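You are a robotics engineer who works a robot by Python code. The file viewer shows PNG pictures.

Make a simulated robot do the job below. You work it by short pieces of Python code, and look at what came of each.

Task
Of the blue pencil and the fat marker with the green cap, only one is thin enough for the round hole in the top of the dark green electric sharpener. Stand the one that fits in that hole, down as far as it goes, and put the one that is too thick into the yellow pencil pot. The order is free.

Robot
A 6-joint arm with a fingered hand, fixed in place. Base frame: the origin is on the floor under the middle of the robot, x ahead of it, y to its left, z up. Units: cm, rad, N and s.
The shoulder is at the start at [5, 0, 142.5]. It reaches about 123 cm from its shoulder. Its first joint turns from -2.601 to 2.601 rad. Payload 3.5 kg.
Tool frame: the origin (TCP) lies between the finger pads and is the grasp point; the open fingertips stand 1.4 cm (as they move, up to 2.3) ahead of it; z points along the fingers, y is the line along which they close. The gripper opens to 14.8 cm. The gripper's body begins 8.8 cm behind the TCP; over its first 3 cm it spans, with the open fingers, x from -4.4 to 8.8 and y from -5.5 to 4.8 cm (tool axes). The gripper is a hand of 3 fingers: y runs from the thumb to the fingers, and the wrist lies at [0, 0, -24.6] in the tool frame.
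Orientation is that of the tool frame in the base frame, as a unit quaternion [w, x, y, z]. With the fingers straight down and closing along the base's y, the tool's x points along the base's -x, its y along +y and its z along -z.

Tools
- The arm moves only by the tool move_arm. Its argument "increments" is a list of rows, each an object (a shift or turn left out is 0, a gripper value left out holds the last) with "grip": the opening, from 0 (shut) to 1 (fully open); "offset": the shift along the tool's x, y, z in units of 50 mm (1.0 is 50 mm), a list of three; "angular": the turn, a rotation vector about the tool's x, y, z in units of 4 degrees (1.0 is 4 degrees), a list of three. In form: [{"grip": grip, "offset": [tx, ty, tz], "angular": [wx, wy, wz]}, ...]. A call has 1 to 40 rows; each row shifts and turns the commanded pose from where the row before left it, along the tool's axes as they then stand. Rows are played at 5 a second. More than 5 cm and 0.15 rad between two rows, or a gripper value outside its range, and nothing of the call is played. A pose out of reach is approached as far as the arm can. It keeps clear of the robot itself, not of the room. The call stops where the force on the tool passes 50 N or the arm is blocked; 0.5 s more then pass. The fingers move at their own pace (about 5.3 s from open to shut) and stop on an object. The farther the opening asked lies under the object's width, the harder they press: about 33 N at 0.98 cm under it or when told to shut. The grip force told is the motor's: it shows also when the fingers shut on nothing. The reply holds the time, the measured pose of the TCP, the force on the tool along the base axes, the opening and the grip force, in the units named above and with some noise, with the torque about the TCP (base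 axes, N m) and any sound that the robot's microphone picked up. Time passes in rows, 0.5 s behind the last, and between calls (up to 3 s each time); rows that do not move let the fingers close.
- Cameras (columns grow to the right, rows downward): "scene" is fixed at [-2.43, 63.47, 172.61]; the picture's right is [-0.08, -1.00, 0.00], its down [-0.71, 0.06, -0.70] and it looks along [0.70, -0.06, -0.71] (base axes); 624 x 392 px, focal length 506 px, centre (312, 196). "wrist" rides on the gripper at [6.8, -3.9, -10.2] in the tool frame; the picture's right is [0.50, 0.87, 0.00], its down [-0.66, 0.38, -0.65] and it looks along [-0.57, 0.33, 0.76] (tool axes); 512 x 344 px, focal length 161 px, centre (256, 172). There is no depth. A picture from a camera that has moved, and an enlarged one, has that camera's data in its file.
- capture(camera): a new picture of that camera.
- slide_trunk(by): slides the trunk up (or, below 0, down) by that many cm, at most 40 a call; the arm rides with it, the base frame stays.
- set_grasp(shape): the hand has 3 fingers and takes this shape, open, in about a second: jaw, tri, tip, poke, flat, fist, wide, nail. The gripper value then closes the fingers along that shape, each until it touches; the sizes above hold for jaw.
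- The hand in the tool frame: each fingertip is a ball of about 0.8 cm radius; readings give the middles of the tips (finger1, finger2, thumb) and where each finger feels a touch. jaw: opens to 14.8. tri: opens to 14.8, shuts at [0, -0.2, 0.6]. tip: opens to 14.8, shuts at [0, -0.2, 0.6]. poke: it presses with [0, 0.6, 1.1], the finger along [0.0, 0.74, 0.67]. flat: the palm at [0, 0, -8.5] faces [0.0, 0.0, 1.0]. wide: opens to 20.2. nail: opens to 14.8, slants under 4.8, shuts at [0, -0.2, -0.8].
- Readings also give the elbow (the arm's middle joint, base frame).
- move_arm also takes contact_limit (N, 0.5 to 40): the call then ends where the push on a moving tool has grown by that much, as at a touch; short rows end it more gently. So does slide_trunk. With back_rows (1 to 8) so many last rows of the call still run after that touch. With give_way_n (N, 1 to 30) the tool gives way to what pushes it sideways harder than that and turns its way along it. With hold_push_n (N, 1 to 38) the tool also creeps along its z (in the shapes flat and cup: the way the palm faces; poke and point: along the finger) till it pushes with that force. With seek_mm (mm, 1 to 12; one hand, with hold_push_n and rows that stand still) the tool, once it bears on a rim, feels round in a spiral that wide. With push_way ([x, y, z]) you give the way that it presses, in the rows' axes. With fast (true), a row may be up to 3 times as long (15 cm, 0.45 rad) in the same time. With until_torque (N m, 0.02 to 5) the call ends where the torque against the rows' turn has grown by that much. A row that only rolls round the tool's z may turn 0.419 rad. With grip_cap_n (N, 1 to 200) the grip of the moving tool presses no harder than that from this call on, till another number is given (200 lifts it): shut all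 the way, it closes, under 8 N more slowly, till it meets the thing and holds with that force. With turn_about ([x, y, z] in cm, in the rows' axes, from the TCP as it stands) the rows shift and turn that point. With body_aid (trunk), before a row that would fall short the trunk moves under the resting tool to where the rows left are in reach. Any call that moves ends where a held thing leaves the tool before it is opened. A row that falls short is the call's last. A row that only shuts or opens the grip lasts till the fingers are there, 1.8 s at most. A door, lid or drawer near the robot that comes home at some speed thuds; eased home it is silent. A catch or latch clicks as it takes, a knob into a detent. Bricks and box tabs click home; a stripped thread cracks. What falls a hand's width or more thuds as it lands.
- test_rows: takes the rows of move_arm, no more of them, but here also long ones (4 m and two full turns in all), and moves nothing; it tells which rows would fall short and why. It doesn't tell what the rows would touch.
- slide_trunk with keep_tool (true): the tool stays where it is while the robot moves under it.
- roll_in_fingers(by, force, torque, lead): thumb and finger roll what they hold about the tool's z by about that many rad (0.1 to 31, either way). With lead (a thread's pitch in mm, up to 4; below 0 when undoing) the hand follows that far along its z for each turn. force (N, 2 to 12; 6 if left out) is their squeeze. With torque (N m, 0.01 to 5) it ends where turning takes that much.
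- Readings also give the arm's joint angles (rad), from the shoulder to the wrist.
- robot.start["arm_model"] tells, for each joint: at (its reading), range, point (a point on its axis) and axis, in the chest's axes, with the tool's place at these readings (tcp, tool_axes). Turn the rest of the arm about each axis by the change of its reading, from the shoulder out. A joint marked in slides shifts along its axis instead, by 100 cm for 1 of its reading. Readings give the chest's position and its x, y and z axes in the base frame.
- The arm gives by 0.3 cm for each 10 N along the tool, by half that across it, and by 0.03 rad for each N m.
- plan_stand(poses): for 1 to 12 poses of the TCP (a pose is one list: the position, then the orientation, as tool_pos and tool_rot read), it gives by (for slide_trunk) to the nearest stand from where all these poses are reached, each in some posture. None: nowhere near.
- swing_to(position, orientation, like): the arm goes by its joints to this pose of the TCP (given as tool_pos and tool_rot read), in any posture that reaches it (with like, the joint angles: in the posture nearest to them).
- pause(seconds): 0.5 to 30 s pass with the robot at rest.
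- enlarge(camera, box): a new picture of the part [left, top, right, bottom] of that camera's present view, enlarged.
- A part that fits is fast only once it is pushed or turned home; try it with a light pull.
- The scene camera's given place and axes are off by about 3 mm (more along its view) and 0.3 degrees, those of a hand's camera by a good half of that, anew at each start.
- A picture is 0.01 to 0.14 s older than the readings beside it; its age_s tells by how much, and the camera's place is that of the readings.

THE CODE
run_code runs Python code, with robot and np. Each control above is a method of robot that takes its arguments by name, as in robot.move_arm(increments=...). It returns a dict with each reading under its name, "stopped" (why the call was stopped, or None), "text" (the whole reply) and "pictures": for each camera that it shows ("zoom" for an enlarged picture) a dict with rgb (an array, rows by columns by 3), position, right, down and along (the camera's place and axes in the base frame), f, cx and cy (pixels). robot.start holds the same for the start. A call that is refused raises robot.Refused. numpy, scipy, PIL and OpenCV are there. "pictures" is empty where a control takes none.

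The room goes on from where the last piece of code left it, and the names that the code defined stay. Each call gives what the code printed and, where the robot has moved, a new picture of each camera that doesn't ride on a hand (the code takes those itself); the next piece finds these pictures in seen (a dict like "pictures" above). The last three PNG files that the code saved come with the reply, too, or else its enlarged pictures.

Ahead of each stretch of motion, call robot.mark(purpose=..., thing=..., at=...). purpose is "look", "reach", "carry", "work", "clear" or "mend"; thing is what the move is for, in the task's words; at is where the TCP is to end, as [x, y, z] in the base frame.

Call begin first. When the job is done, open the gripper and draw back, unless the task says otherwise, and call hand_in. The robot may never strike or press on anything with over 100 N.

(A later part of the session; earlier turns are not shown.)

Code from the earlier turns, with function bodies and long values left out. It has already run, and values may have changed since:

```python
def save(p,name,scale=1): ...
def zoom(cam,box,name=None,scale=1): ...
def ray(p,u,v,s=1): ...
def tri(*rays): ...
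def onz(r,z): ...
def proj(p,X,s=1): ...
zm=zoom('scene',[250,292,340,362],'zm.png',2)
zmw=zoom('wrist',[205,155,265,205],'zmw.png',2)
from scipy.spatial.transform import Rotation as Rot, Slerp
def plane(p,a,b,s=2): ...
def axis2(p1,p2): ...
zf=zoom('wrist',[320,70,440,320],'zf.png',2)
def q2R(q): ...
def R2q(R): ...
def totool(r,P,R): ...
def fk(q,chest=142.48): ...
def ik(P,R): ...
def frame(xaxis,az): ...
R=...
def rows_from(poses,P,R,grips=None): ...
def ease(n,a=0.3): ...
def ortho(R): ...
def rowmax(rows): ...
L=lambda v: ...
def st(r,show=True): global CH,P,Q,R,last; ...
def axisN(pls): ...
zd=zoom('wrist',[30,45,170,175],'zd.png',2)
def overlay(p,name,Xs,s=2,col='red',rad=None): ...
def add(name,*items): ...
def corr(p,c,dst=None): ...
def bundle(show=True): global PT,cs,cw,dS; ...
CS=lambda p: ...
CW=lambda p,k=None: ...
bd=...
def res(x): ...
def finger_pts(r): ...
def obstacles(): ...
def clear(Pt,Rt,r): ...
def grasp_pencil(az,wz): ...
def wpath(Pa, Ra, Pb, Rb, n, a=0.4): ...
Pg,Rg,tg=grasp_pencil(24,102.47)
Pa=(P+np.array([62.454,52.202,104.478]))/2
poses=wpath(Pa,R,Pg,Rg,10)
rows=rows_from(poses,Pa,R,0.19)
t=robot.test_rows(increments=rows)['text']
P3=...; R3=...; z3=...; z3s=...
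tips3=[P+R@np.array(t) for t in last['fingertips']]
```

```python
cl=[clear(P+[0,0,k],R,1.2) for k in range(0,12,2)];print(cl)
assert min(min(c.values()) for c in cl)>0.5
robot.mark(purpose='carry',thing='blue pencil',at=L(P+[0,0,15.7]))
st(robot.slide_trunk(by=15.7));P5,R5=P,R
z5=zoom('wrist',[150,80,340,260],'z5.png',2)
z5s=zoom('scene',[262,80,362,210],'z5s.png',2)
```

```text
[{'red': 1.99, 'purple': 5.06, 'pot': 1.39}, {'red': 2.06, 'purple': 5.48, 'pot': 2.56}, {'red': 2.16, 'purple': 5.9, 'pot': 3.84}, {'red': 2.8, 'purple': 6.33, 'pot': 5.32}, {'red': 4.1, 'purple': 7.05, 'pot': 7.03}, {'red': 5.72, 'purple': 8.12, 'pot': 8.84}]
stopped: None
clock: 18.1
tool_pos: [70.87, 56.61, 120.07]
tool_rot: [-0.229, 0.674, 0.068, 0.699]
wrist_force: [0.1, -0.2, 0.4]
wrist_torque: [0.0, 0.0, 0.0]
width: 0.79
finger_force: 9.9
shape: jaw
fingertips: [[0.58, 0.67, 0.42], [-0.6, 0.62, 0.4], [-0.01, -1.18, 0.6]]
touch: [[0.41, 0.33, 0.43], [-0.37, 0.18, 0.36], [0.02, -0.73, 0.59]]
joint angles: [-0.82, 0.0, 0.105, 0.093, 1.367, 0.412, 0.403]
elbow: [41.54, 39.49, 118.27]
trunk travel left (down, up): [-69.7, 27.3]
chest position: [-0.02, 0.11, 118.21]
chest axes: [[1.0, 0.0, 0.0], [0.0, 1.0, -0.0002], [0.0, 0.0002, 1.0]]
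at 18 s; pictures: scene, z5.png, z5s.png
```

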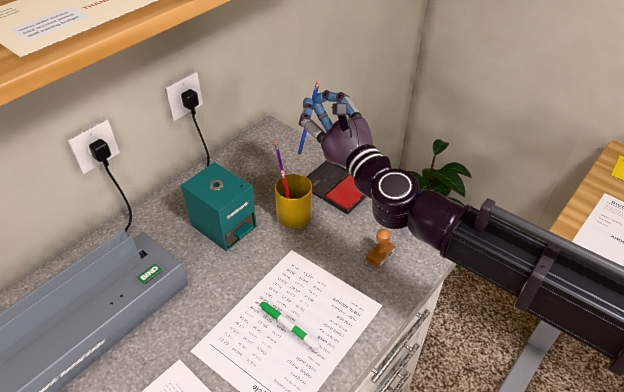

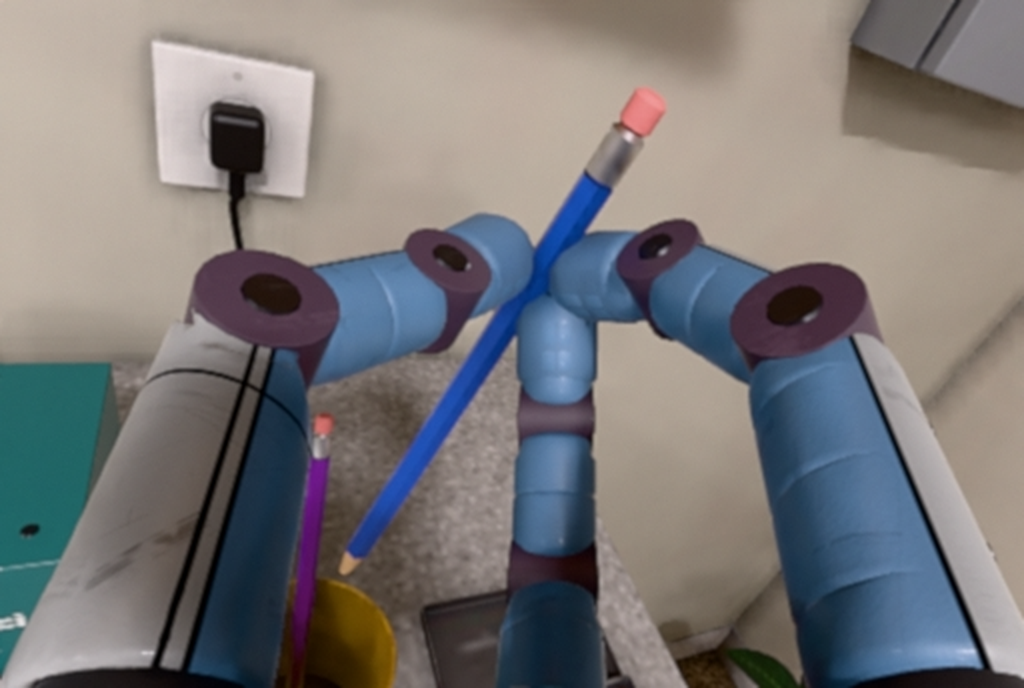

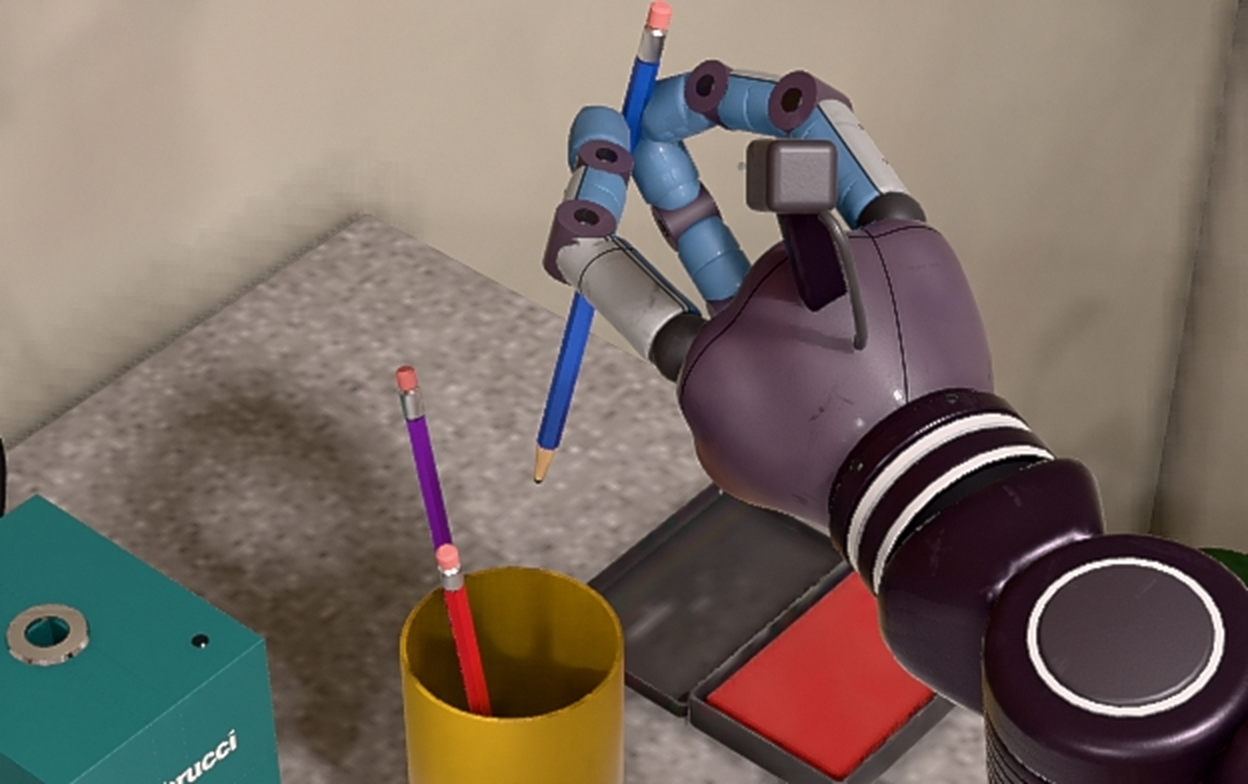

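```python
z5t=zoom('wrist',[180,205,230,245],'z5t.png',2)
z5st=zoom('scene',[285,135,315,165],'z5st.png',2)
tip,e1=tri(ray(CW(z5),343,575,2),ray(CS(z5s),538,483,2))
er,e2=tri(ray(CW(z5),643,112,2),ray(CS(z5s),659,17,2))
cone,e3=tri(ray(CW(z5),356,552,2),ray(CS(z5s),547,445,2))
print(tip,e1,er,e2,cone,e3)
tipT=R5.T@(tip-P5);erT=R5.T@(er-P5);print(tipT,erT,R5.T@(cone-P5),np.linalg.norm(tip-er))
ax,s_=axisN([plane(CW(z5),(599,181),(357,550)),plane(CS(z5s),(648,60),(547,445))]);print(ax,s_,R5.T@ax)
print(proj(CW(z5),PT['p_er'],2),proj(CW(z5),PT['led'],2))
```

```text
[ 70.904  60.126 107.158] [0.04, 0.04] [ 71.024  56.353 124.306] [0.01, 0.01] [ 70.855  59.81  108.792] [0.04, 0.04]
[-13.372  -0.342   0.39 ] [ 4.184 -0.614  0.385] [-11.71   -0.431   0.352] 17.558201262694393
[ 0.022 -0.219  0.976] [1.391 0.254] [ 1.    -0.006  0.011]
[325.946 425.357] [ 31.25  532.333]
at 18 s; pictures: z5t.png, z5st.png
```

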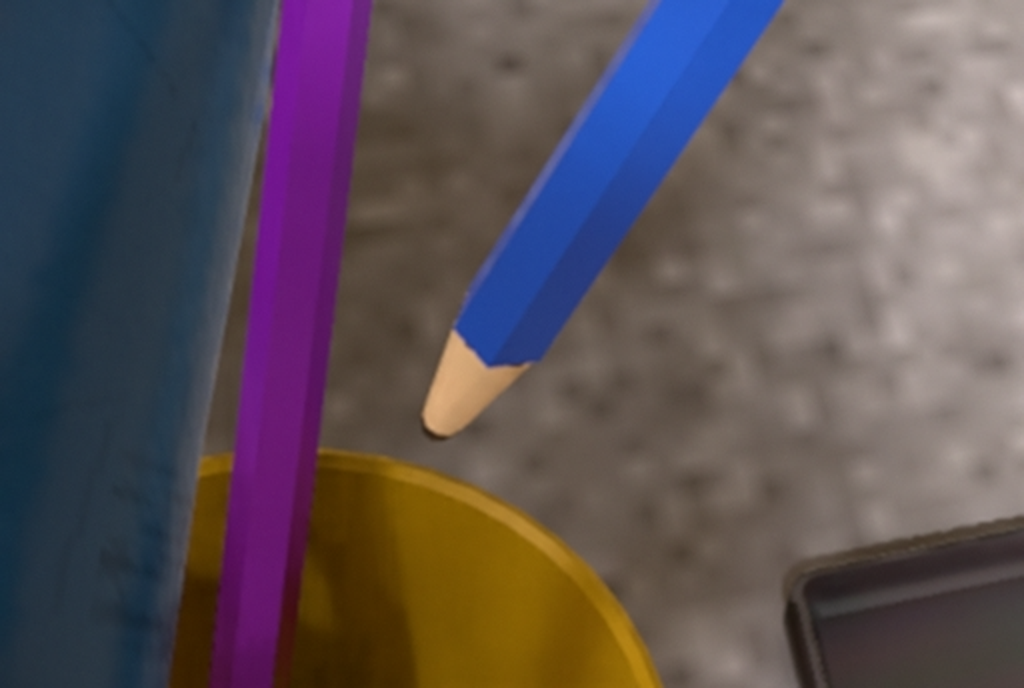

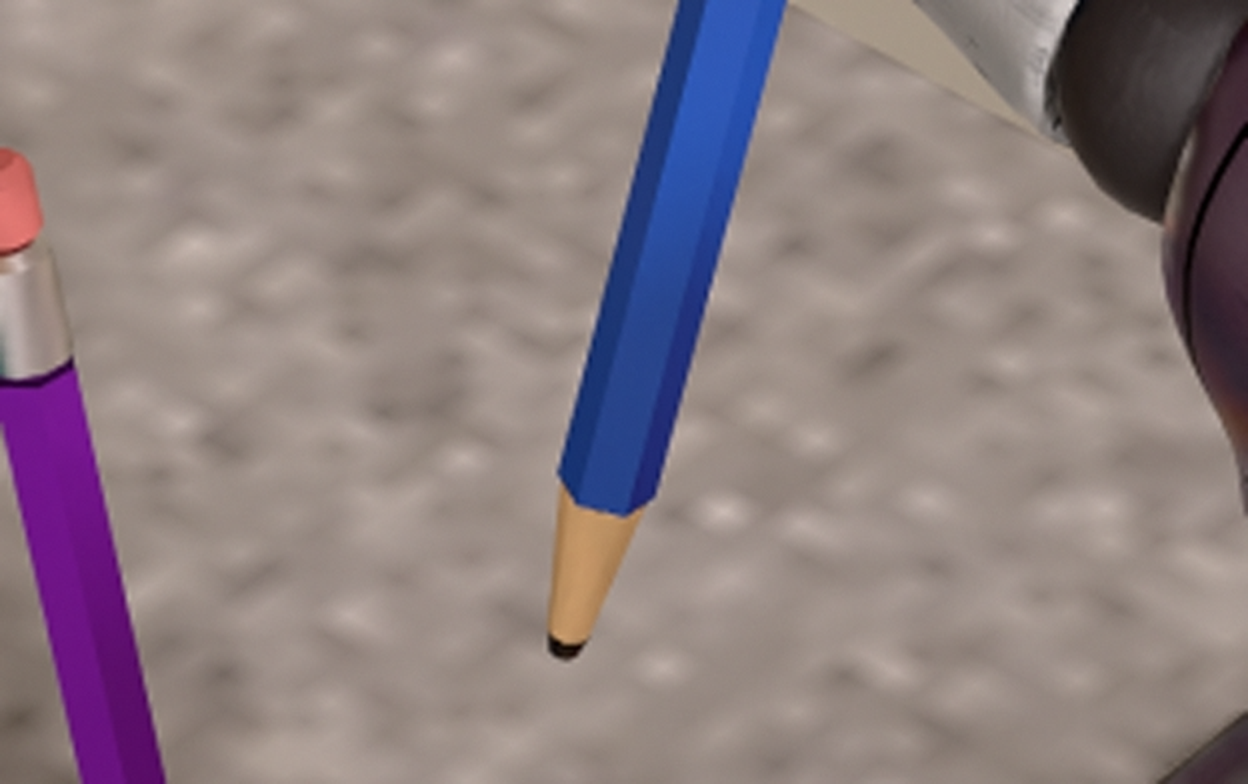

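```python
tipT=np.array([-13.35,-0.34,0.40]);axT=np.array([1,-0.009,0.008]);axT/=np.linalg.norm(axT)
def upright(axT,az,up=[0,0,1]):
    z=np.array([0,0,1.])-axT*axT[2];z/=np.linalg.norm(z);A=np.stack([axT,np.cross(z,axT),z],1)
    return frame(up,az)@A.T
hole=PT['hole'];Rh=upright(axT,34);Ph=hole-Rh@tipT
poses=wpath(P,R,Ph,Rh,14)
ob=obstacles()
for p,r in poses:
    pts_=np.array([p+r@(tipT+axT*k) for k in np.linspace(0,10,21)])
    print(pts_[0],{k:round(float(np.linalg.norm(pts_[:,None]-X[None],axis=2).min()-rr-0.38),1) for k,(X,rr) in ob.items()},clear(p,r,1.2))
print(ik(*poses[-1])[0][1])
rows=rows_from(poses,P,R)
t=robot.test_rows(increments=rows)['text'];print(t)
mind=min(np.linalg.norm(np.array([p+r@(tipT+axT*k) for k in np.linspace(0,10,21)])[:,None]-X[None],axis=2).min() for p,r in poses for X,rr in ob.values())
if t.startswith('every') and mind>1.8 and (poses[-1][0]+Rh@tipT)[2]>104.3:
    robot.mark(purpose='carry',thing='blue pencil',at=L(poses[-1][0]))
    st(robot.move_arm(increments=rows));P6,R6=P,R
    z6=zoom('wrist',[175,195,245,255],'z6.png',2)
    z6s=zoom('scene',[180,125,260,205],'z6s.png',2)
```

```text
[ 70.889  60.354 107.15 ] {'red': 4.3, 'purple': 4.2, 'pot': 7.2} {'red': 9.53, 'purple': 11.19, 'pot': 14.06}
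[ 70.816  61.029 107.063] {'red': 3.9, 'purple': 3.8, 'pot': 7.4} {'red': 8.92, 'purple': 10.68, 'pot': 13.88}
[ 70.7    62.092 106.923] {'red': 3.4, 'purple': 3.4, 'pot': 6.9} {'red': 7.98, 'purple': 9.94, 'pot': 13.66}
[ 70.55   63.457 106.741] {'red': 3.2, 'purple': 3.1, 'pot': 6.3} {'red': 6.86, 'purple': 9.1, 'pot': 13.47}
[ 70.377  65.014 106.53 ] {'red': 3.5, 'purple': 3.5, 'pot': 6.0} {'red': 5.73, 'purple': 8.33, 'pot': 13.37}
[ 70.194  66.64  106.306] {'red': 4.4, 'purple': 4.3, 'pot': 6.0} {'red': 4.81, 'purple': 7.75, 'pot': 13.29}
[ 70.011  68.259 106.078] {'red': 5.5, 'purple': 5.3, 'pot': 6.5} {'red': 4.27, 'purple': 7.44, 'pot': 13.15}
[ 69.826  69.869 105.848] {'red': 6.7, 'purple': 6.6, 'pot': 7.2} {'red': 4.14, 'purple': 7.4, 'pot': 13.05}
[ 69.641  71.471 105.615] {'red': 8.1, 'purple': 8.0, 'pot': 8.2} {'red': 4.49, 'purple': 7.64, 'pot': 13.08}
[ 69.464  72.99  105.39 ] {'red': 9.5, 'purple': 9.4, 'pot': 9.4} {'red': 5.16, 'purple': 8.17, 'pot': 13.28}
[ 69.309  74.309 105.193] {'red': 10.8, 'purple': 10.7, 'pot': 10.4} {'red': 5.94, 'purple': 8.83, 'pot': 13.6}
[ 69.189  75.329 105.039] {'red': 11.7, 'purple': 11.7, 'pot': 11.3} {'red': 6.64, 'purple': 9.45, 'pot': 13.93}
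[ 69.113  75.972 104.941] {'red': 12.4, 'purple': 12.3, 'pot': 11.8} {'red': 6.94, 'purple': 9.88, 'pot': 14.17}
[ 69.087  76.192 104.907] {'red': 12.6, 'purple': 12.6, 'pot': 12.0} {'red': 7.05, 'purple': 10.03, 'pot': 14.26}
[-0.957  0.     0.158  0.158  1.548  0.363  0.03 ]
every row is in reach
fingertips at the last pose, as now bent (base frame): [[69.6, 75.1, 118.9], [69.6, 75.2, 117.7], [68.7, 76.8, 118.4]]
stopped: None
clock: 21.3
tool_pos: [69.0, 75.46, 118.35]
tool_rot: [-0.212, 0.674, 0.203, 0.678]
wrist_force: [-0.1, 0.6, 0.6]
wrist_torque: [0.06, 0.02, 0.0]
width: 0.79
finger_force: 9.8
shape: jaw
fingertips: [[0.58, 0.67, 0.42], [-0.6, 0.62, 0.4], [-0.01, -1.18, 0.6]]
touch: [[0.42, 0.34, 0.53], [-0.34, 0.19, 0.46], [0.01, -0.74, 0.46]]
joint angles: [-0.956, 0.0, 0.164, 0.152, 1.543, 0.361, 0.038]
elbow: [42.82, 53.42, 118.01]
joints allow a turn about the tool's z of: [2.967, -2.967]
trunk travel left (down, up): [-69.7, 27.3]
chest position: [-0.02, 0.1, 118.2]
chest axes: [[1.0, 0.0, 0.0], [0.0, 1.0, -0.0002], [0.0, 0.0002, 1.0]]
at 21 s; pictures: scene, z6.png, z6s.png
```

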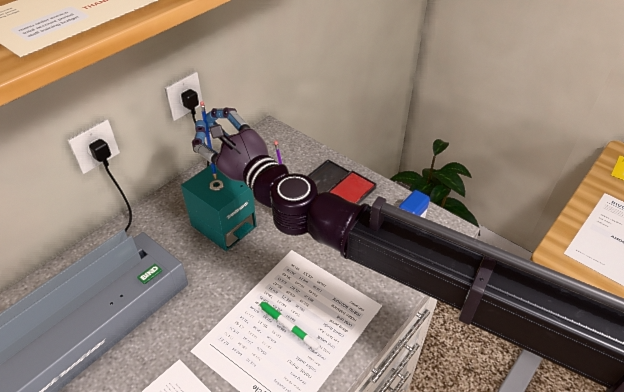

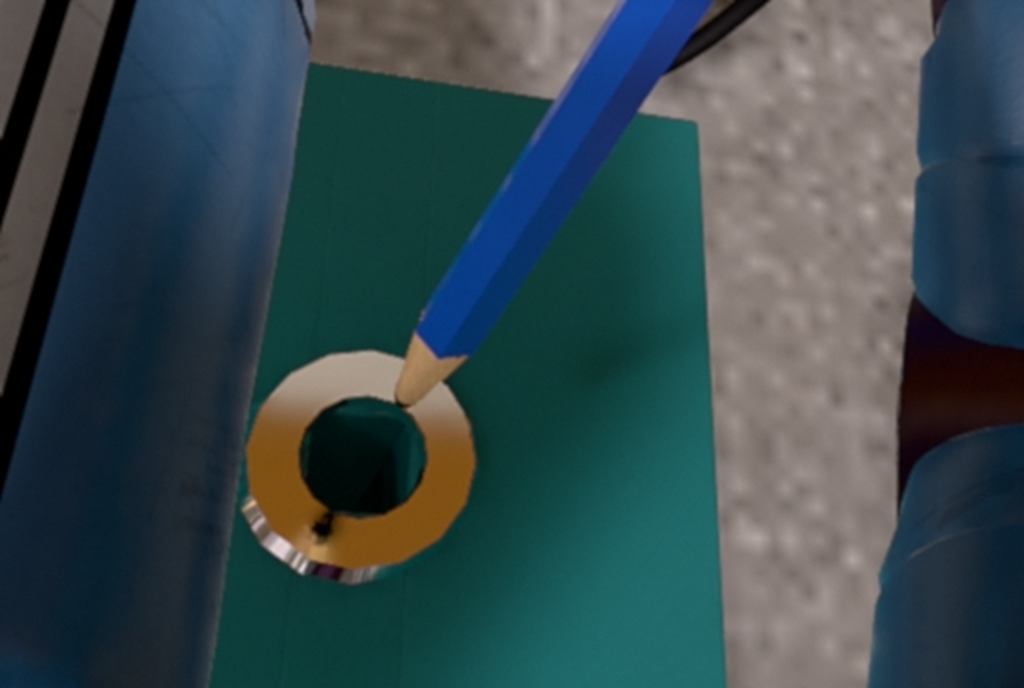

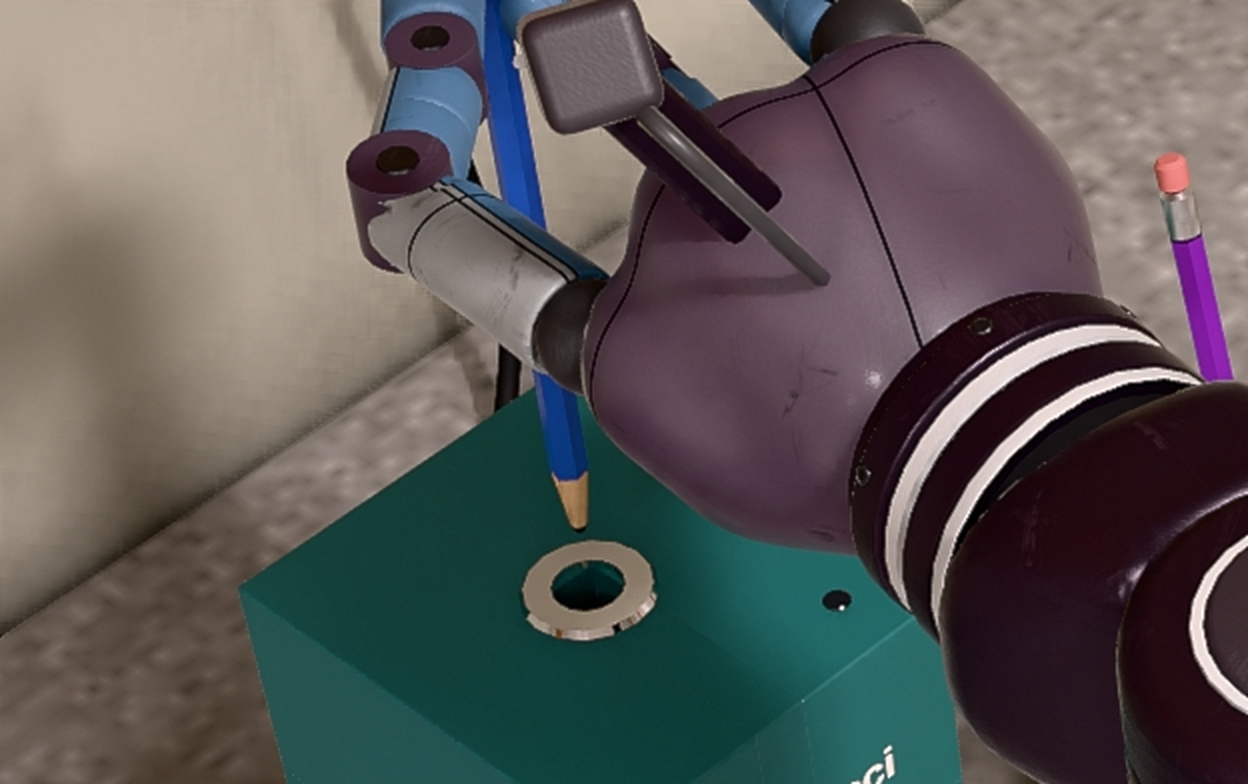

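```python
h6,e1=tri(ray(CW(z6),363,457,2),ray(CS(z6s),588,584,2))
t6,e2=tri(ray(CW(z6),404,404,2),ray(CS(z6s),579,531,2))
print(h6,e1,t6,e2,t6-h6,P6+R6@tipT,hole)
print(axisN([plane(CW(z6),(668,0),(446,340)),plane(CS(z6s),(512,150),(570,474))]),R6@axT)
for p,a,b in((CW(z6),(363,457),(404,404)),(CS(z6s),(588,584),(579,531))):
    print(onz(ray(p,*b,2),104.98)-onz(ray(p,*a,2),103.47))
```

```text
[ 69.24   76.286 103.359] [0.08, 0.08] [ 69.236  76.242 104.821] [0.06, 0.06] [-0.004 -0.044  1.462] [ 69.163  76.15  105.009] [ 69.087  76.192 103.474]
(array([-0.016, -0.008,  1.   ]), array([1.411, 0.093])) [-0.    -0.002  1.   ]
[-0.034 -0.08   1.51 ]
[-0.056 -0.027  1.51 ]
at 21 s; pictures: none, as the robot has not moved
```

```python
seam=tri(ray(CW(zd,2),302,399,2),(PT['top_fl'],np.array([0,0,1.])))[0];seam2=tri(ray(CW(zd,2),333,479,2),(PT['top_fl'],np.array([0,0,1.])))[0];print(seam,seam2)
dz=-(104.95-seam[2])-0.15;print(dz)
robot.mark(purpose='carry',thing='blue pencil',at=L(P+[0,0,dz]))
st(robot.slide_trunk(by=float(dz),contact_limit=3));P7,R7=P,R
z7=zoom('wrist',[150,80,340,260],'z7.png',2)
z7s=zoom('scene',[170,110,280,250],'z7s.png',2)
```

```text
[62.176 75.462 98.037] [62.174 75.463 96.066]
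-7.062939220158478
stopped: the force on the tool changed by as much as was asked; the commanded pose is now the measured one
clock: 25.7
tool_pos: [68.86, 75.47, 112.06]
tool_rot: [-0.213, 0.675, 0.202, 0.677]
wrist_force: [0.6, 0.9, 1.6]
wrist_torque: [0.0, 0.0, -0.02]
width: 0.8
finger_force: 9.7
shape: jaw
fingertips: [[0.58, 0.67, 0.42], [-0.47, 0.57, 0.37], [-0.01, -1.18, 0.6]]
touch: [-, -, [-0.06, -0.67, 0.6]]
joint angles: [-0.956, 0.0, 0.164, 0.152, 1.548, 0.361, 0.033]
elbow: [42.96, 53.37, 111.83]
trunk travel left (down, up): [-63.3, 33.7]
chest position: [-0.12, 0.03, 111.77]
chest axes: [[1.0, 0.0, 0.0001], [0.0, 1.0, 0.0001], [-0.0001, -0.0001, 1.0]]
stopped: the force on the tool changed by as much as was asked; the commanded pose is now the measured one
at 26 s; pictures: scene, z7.png, z7s.png
```

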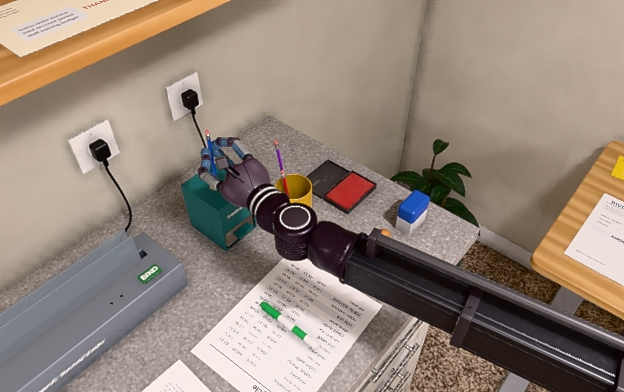

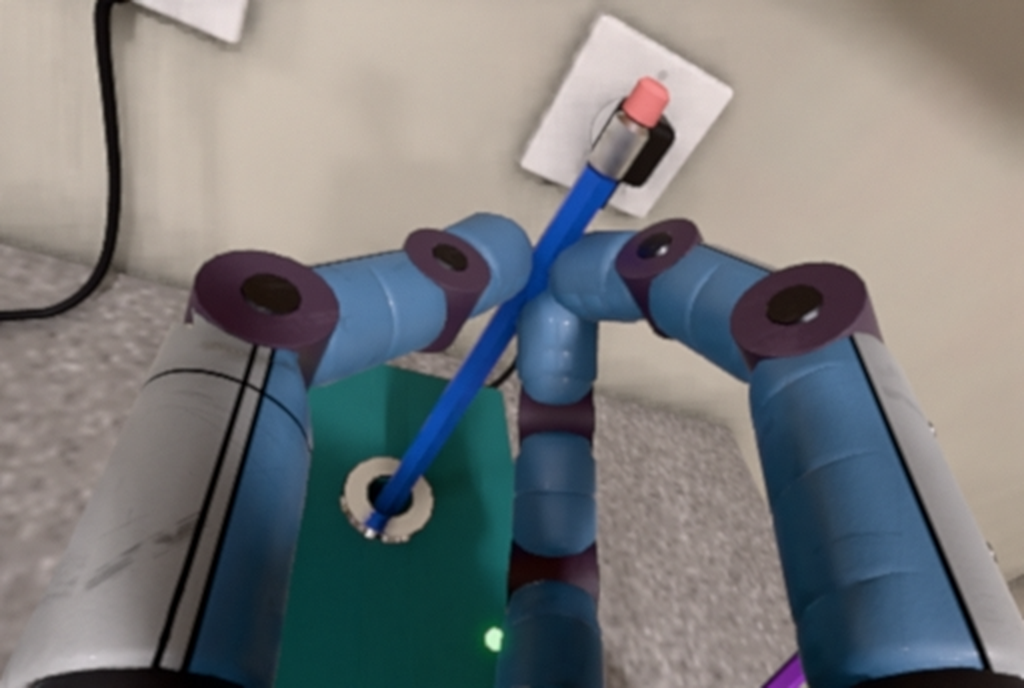

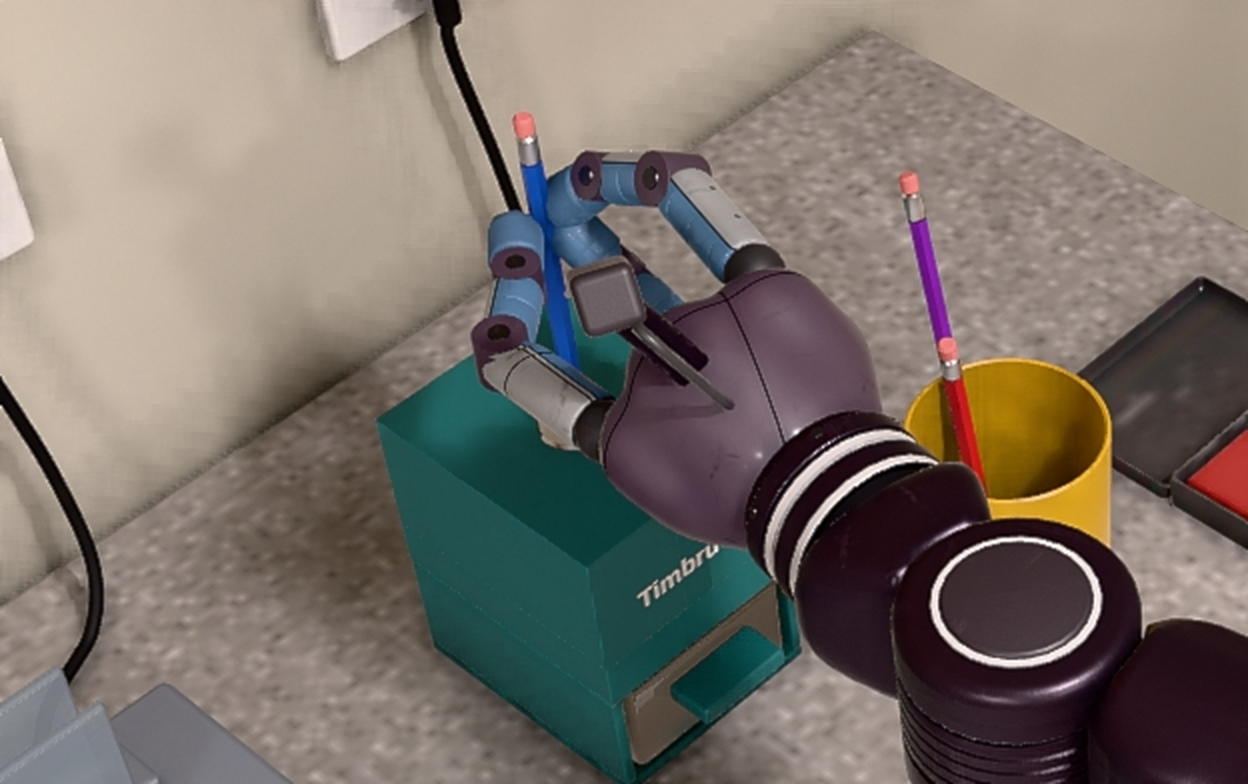

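```python
er7,e=tri(ray(CW(z7),646,102,2),ray(CS(z7s),525,126,2));print(er7,e,R7.T@(er7-P7),erT)
print(tri(ray(CW(z7),646,102,2),(P7+R7@np.array([0,-0.46,0.5]),R7@axT))[0], R5.T@(tri(ray(CW(z5),643,112,2),(P5+R5@np.array([0,-0.46,0.5]),R5@axT))[0]-P5))
st(robot.pause(seconds=1.0))
z8=zoom('wrist',[150,80,340,260],'z8.png',2)
z8h=zoom('wrist',[195,185,255,255],'z8h.png',2)
```

```text
[ 69.07   76.16  116.316] [0.11, 0.11] [ 4.245 -0.513  0.592] [ 4.184 -0.614  0.385]
[ 69.009  76.182 116.299] [ 4.134 -0.535  0.544]
stopped: None
clock: 26.7
tool_pos: [68.88, 75.47, 112.03]
tool_rot: [-0.213, 0.674, 0.203, 0.677]
wrist_force: [-0.6, 0.3, 0.4]
mean force: [-0.02, -0.18, 1.46]
wrist_torque: [-0.04, 0.0, -0.01]
width: 0.8
finger_force: 10.6
shape: jaw
fingertips: [[0.58, 0.67, 0.42], [-0.47, 0.57, 0.37], [-0.01, -1.18, 0.6]]
touch: [-, -, [0.0, -0.65, 0.66]]
joint angles: [-0.956, 0.0, 0.164, 0.152, 1.55, 0.361, 0.033]
elbow: [42.96, 53.37, 111.83]
trunk travel left (down, up): [-63.3, 33.7]
chest position: [-0.12, 0.04, 111.76]
chest axes: [[1.0, 0.0, 0.0001], [0.0, 1.0, -0.0001], [-0.0001, 0.0001, 1.0]]
at 27 s; pictures: scene, z8.png, z8h.png
```

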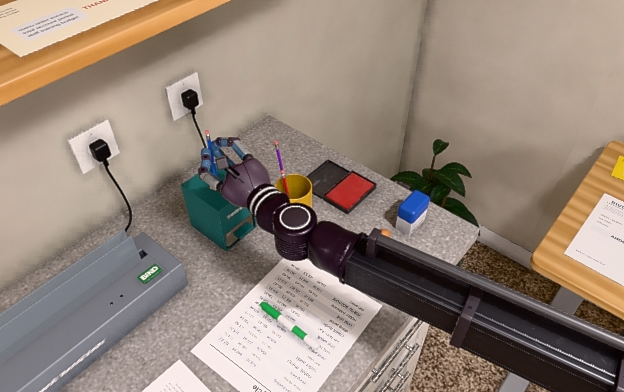

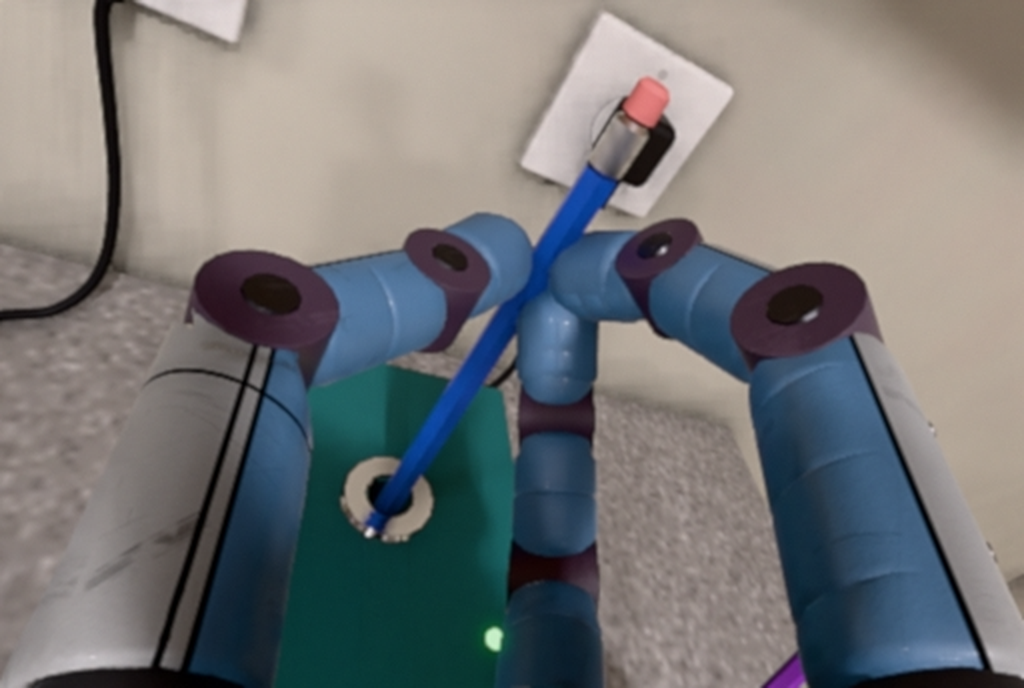

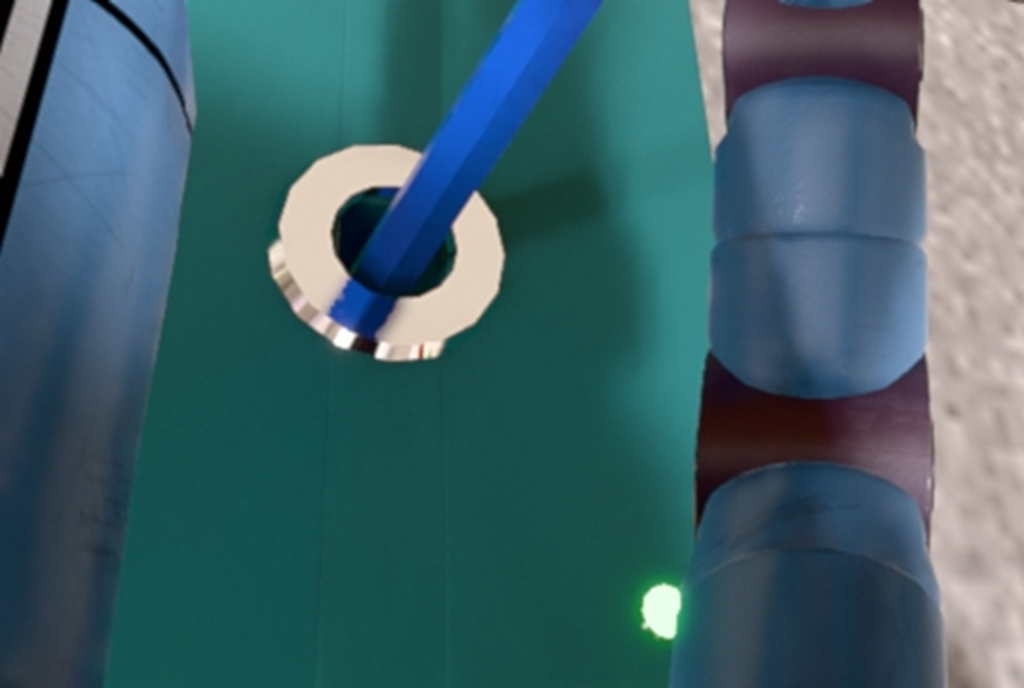

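```python
robot.mark(purpose='clear',thing='blue pencil',at=L(P))
st(robot.move_arm(increments=[{'grip':0.33}]));P9,R9=P,R
z9=zoom('wrist',[150,80,340,260],'z9.png',2)
z9s=zoom('scene',[170,110,280,250],'z9s.png',2)
```

```text
stopped: None
clock: 28.3
tool_pos: [68.89, 75.48, 112.01]
tool_rot: [-0.212, 0.675, 0.202, 0.677]
wrist_force: [-0.2, 0.0, -0.7]
mean force: [0.09, -0.01, 0.68]
wrist_torque: [0.0, -0.01, 0.01]
width: 4.88
finger_force: 0.0
shape: jaw
fingertips: [[2.87, 1.67, 0.66], [-2.69, 1.62, 0.55], [0.01, -3.13, 0.54]]
joint angles: [-0.956, 0.0, 0.164, 0.152, 1.55, 0.361, 0.031]
elbow: [42.96, 53.37, 111.83]
joints allow a turn about the tool's z of: [2.967, -2.967]
trunk travel left (down, up): [-63.3, 33.7]
chest position: [-0.11, 0.05, 111.76]
chest axes: [[1.0, 0.0, 0.0], [0.0, 1.0, -0.0002], [0.0, 0.0002, 1.0]]
at 28 s; pictures: scene, z9.png, z9s.png
```

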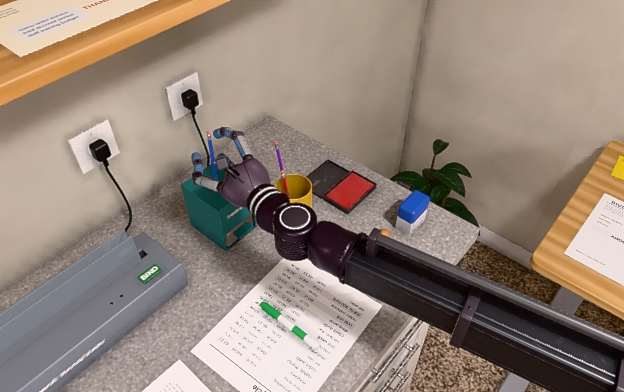

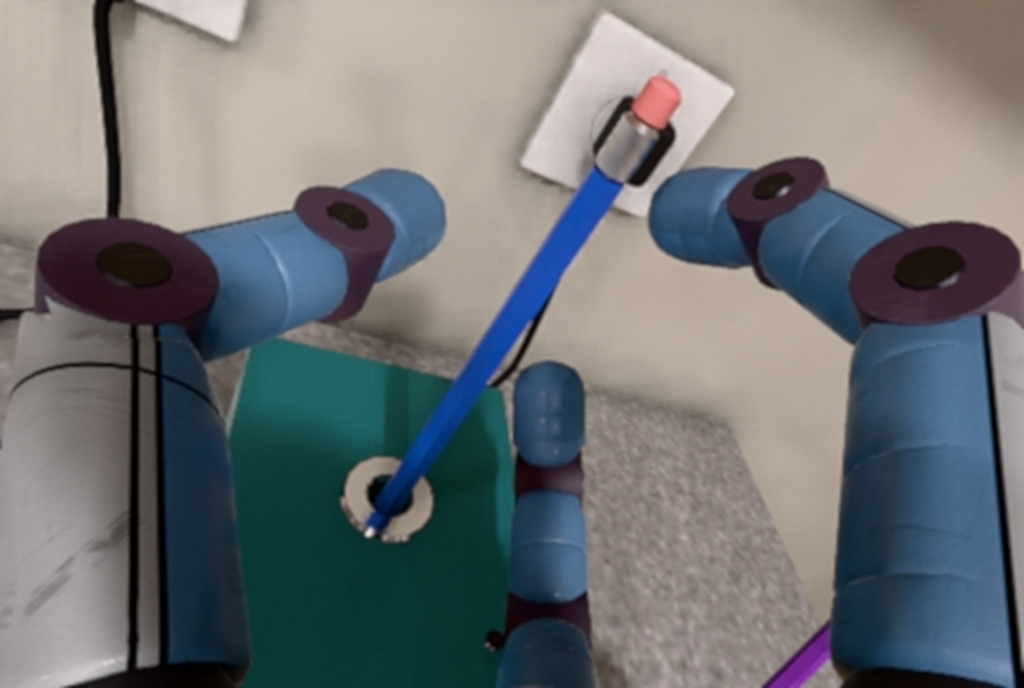

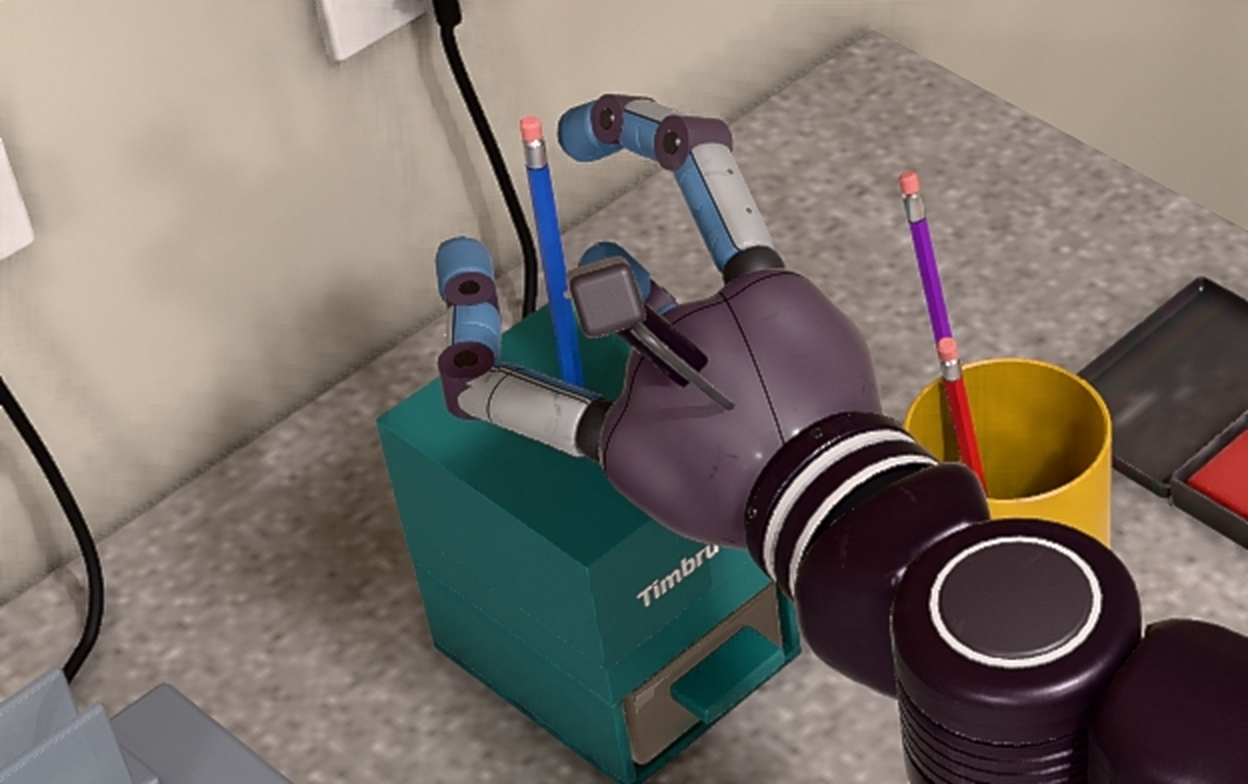

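```python
er9,e=tri(ray(CW(z9),656,101,2),ray(CS(z9s),531,130,2));print(er9,e)
zm2=zoom('scene',[250,292,340,362],'zm2.png',2)
for nm,a,b in(('688.65',(463,412),(572,409)),): print(nm,tri(ray(CS(zm),*a,2),ray(CW(zmw,0),*b,2)))
zmk=92.05
M={nm:onz(ray(CS(zm),*uv,2),zmk) for nm,uv in dict(cap=(246,124),capedge=(456,288),band1=(609,405),band2=(744,512),butt=(884,620),c1=(485,252),c2=(428,325)).items()};print(M)
md=M['cap']-M['butt'];print(np.linalg.norm(md));md/=np.linalg.norm(md);print(md,np.degrees(np.arctan2(md[1],md[0])))
sc=CS(robot.start['pictures']['scene'])
bs=tri(ray(sc,126,230),ray(CW(zf,0),400,521,2));bb=tri(ray(sc,187,285),ray(CW(zf,0),350,402,2));print('binder',bs,bb)
zd_=np.array([0,0,-1.]);Rm=np.stack([md,np.cross(zd_,md),zd_],1)
Pm=M['cap']-2.75*md+0.4*Rm[:,1];Pm[2]=91.33+1.5;print(Pm)
ob0=obstacles
def obstacles():
    o=ob0();t=np.linspace(0,1,30)[:,None]
    o['blue']=(hole+(er9+[0,0,0.4]-hole)*t,0.38)
    o['sharp']=(np.array([PT['top_fl']+a*(PT['top_fr']-PT['top_fl'])+b*(PT['top_bl']-PT['top_fl'])-[0,0,c] for a in np.linspace(0,1,8) for b in np.linspace(0,1,8) for c in(0,3,6,9)]),0)
    o['binder']=(np.array([x+np.array([-.707,.707,0])*k for k in range(0,40,2) for x in(bs[0],bb[0]+[0,0,8])]),0)
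    o['stamp']=(np.array([[58.6,44.4,96.9],[65,37.5,97]]),2.0)
    return o
up=13.0
Pa=P+[0,0,up];qa=Q.copy();qb=ik(Pm,Rm)[0][0];print(qa,qb)
for k in range(0,14,3):print(clear(P+[0,0,k],R,3.2))
poses=[]
for s in ease(28):
    p,r=fk(qa+(qb-qa)*s,CH+up);poses.append((p,ortho(r)))
for p,r in poses[1::2]:print(p,clear(p,r,3.2))
```

```text
[ 68.667  75.918 116.469] [0.1, 0.1]
688.65 (array([43.626, 65.052, 91.709]), [0.11, 0.11])
{'cap': array([48.896, 68.476, 92.05 ]), 'capedge': array([45.562, 65.148, 92.05 ]), 'band1': array([43.27 , 62.815, 92.05 ]), 'band2': array([41.245, 60.823, 92.05 ]), 'butt': array([39.254, 58.812, 92.05 ]), 'c1': array([46.183, 64.657, 92.05 ]), 'c2': array([44.928, 65.62 , 92.05 ])}
13.65132248226653
[0.706 0.708 0.   ] 45.06417138040577
binder (array([ 57.228,  91.118, 105.007]), [0.1, 0.1]) (array([54.646, 82.657, 91.182]), [0.02, 0.02])
[47.237 66.247 92.83 ]
[-0.956  0.     0.164  0.152  1.55   0.361  0.031] [-1.003  0.     0.173  0.173  0.    -1.571  1.787]
{'red': 3.58, 'purple': 8.6, 'pot': 8.45, 'blue': 0.81, 'sharp': 2.62, 'binder': 13.85, 'stamp': 17.49}
{'red': 4.93, 'purple': 8.73, 'pot': 10.78, 'blue': 0.83, 'sharp': 5.61, 'binder': 15.97, 'stamp': 19.39}
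{'red': 6.86, 'purple': 9.47, 'pot': 13.35, 'blue': 0.86, 'sharp': 8.6, 'binder': 18.04, 'stamp': 21.48}
{'red': 8.86, 'purple': 10.9, 'pot': 16.06, 'blue': 1.16, 'sharp': 11.6, 'binder': 20.18, 'stamp': 23.72}
{'red': 11.19, 'purple': 12.82, 'pot': 18.86, 'blue': 2.88, 'sharp': 14.59, 'binder': 22.51, 'stamp': 26.07}
[ 68.457  76.257 125.145] {'red': 12.49, 'purple': 14.09, 'pot': 20.16, 'blue': 3.29, 'sharp': 15.7, 'binder': 23.03, 'stamp': 26.85}
[ 66.9    78.326 125.469] {'red': 13.77, 'purple': 15.87, 'pot': 21.29, 'blue': 3.06, 'sharp': 15.93, 'binder': 22.31, 'stamp': 26.98}
[ 64.254  81.15  125.309] {'red': 15.04, 'purple': 18.46, 'pot': 22.79, 'blue': 4.34, 'sharp': 15.77, 'binder': 20.72, 'stamp': 27.17}
[ 60.819  83.896 124.099] {'red': 16.27, 'purple': 21.23, 'pot': 24.12, 'blue': 7.07, 'sharp': 15.07, 'binder': 17.23, 'stamp': 27.41}
[ 57.235  85.813 121.767] {'red': 17.15, 'purple': 22.66, 'pot': 24.54, 'blue': 10.3, 'sharp': 14.29, 'binder': 13.73, 'stamp': 27.66}
[ 53.924  86.614 118.563] {'red': 17.61, 'purple': 23.58, 'pot': 24.48, 'blue': 12.24, 'sharp': 13.4, 'binder': 10.87, 'stamp': 27.92}
[ 51.12   86.21  114.797] {'red': 17.64, 'purple': 24.09, 'pot': 23.98, 'blue': 13.43, 'sharp': 12.67, 'binder': 9.31, 'stamp': 28.18}
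[ 48.981  84.592 110.836] {'red': 17.28, 'purple': 24.2, 'pot': 23.1, 'blue': 14.52, 'sharp': 12.41, 'binder': 8.31, 'stamp': 28.45}
[ 47.573  81.838 107.071] {'red': 16.61, 'purple': 23.98, 'pot': 21.93, 'blue': 15.47, 'sharp': 12.91, 'binder': 7.53, 'stamp': 28.72}
[ 46.869  78.106 103.873] {'red': 15.7, 'purple': 23.51, 'pot': 20.6, 'blue': 15.75, 'sharp': 10.92, 'binder': 6.49, 'stamp': 26.85}
[ 46.75   73.809 101.626] {'red': 14.75, 'purple': 22.92, 'pot': 19.27, 'blue': 15.54, 'sharp': 9.41, 'binder': 7.94, 'stamp': 23.38}
[ 46.949  69.881 100.529] {'red': 14.01, 'purple': 21.38, 'pot': 16.69, 'blue': 15.86, 'sharp': 9.6, 'binder': 11.03, 'stamp': 20.73}
[ 47.168  67.194 100.23 ] {'red': 13.6, 'purple': 20.24, 'pot': 15.22, 'blue': 16.5, 'sharp': 10.56, 'binder': 13.52, 'stamp': 19.25}
[ 47.252  66.249 100.208] {'red': 13.21, 'purple': 19.91, 'pot': 14.77, 'blue': 16.81, 'sharp': 11.04, 'binder': 13.43, 'stamp': 18.77}
at 28 s; pictures: zm2.png
```

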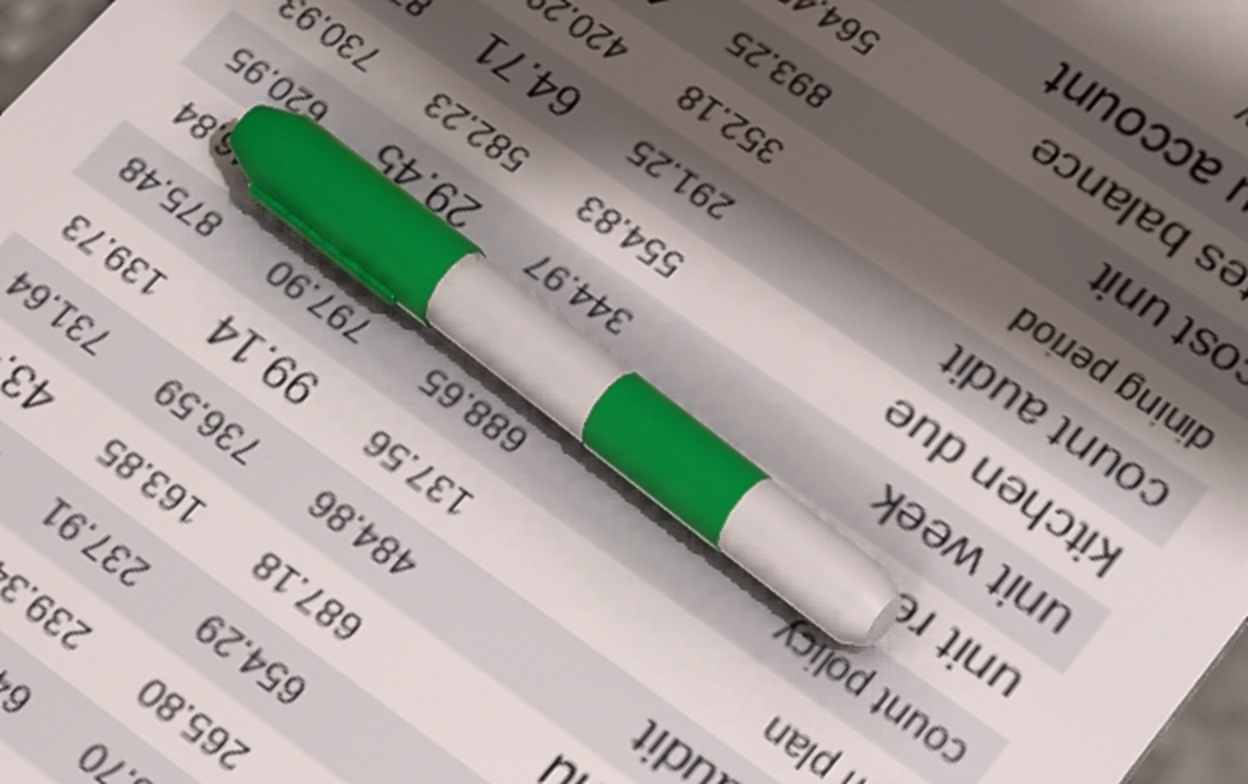

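```python
z10=zoom('wrist',[150,80,340,260],'z10.png',2)
z10s=zoom('scene',[170,110,280,250],'z10s.png',2)
```

```text
at 28 s; pictures: z10.png, z10s.png
```

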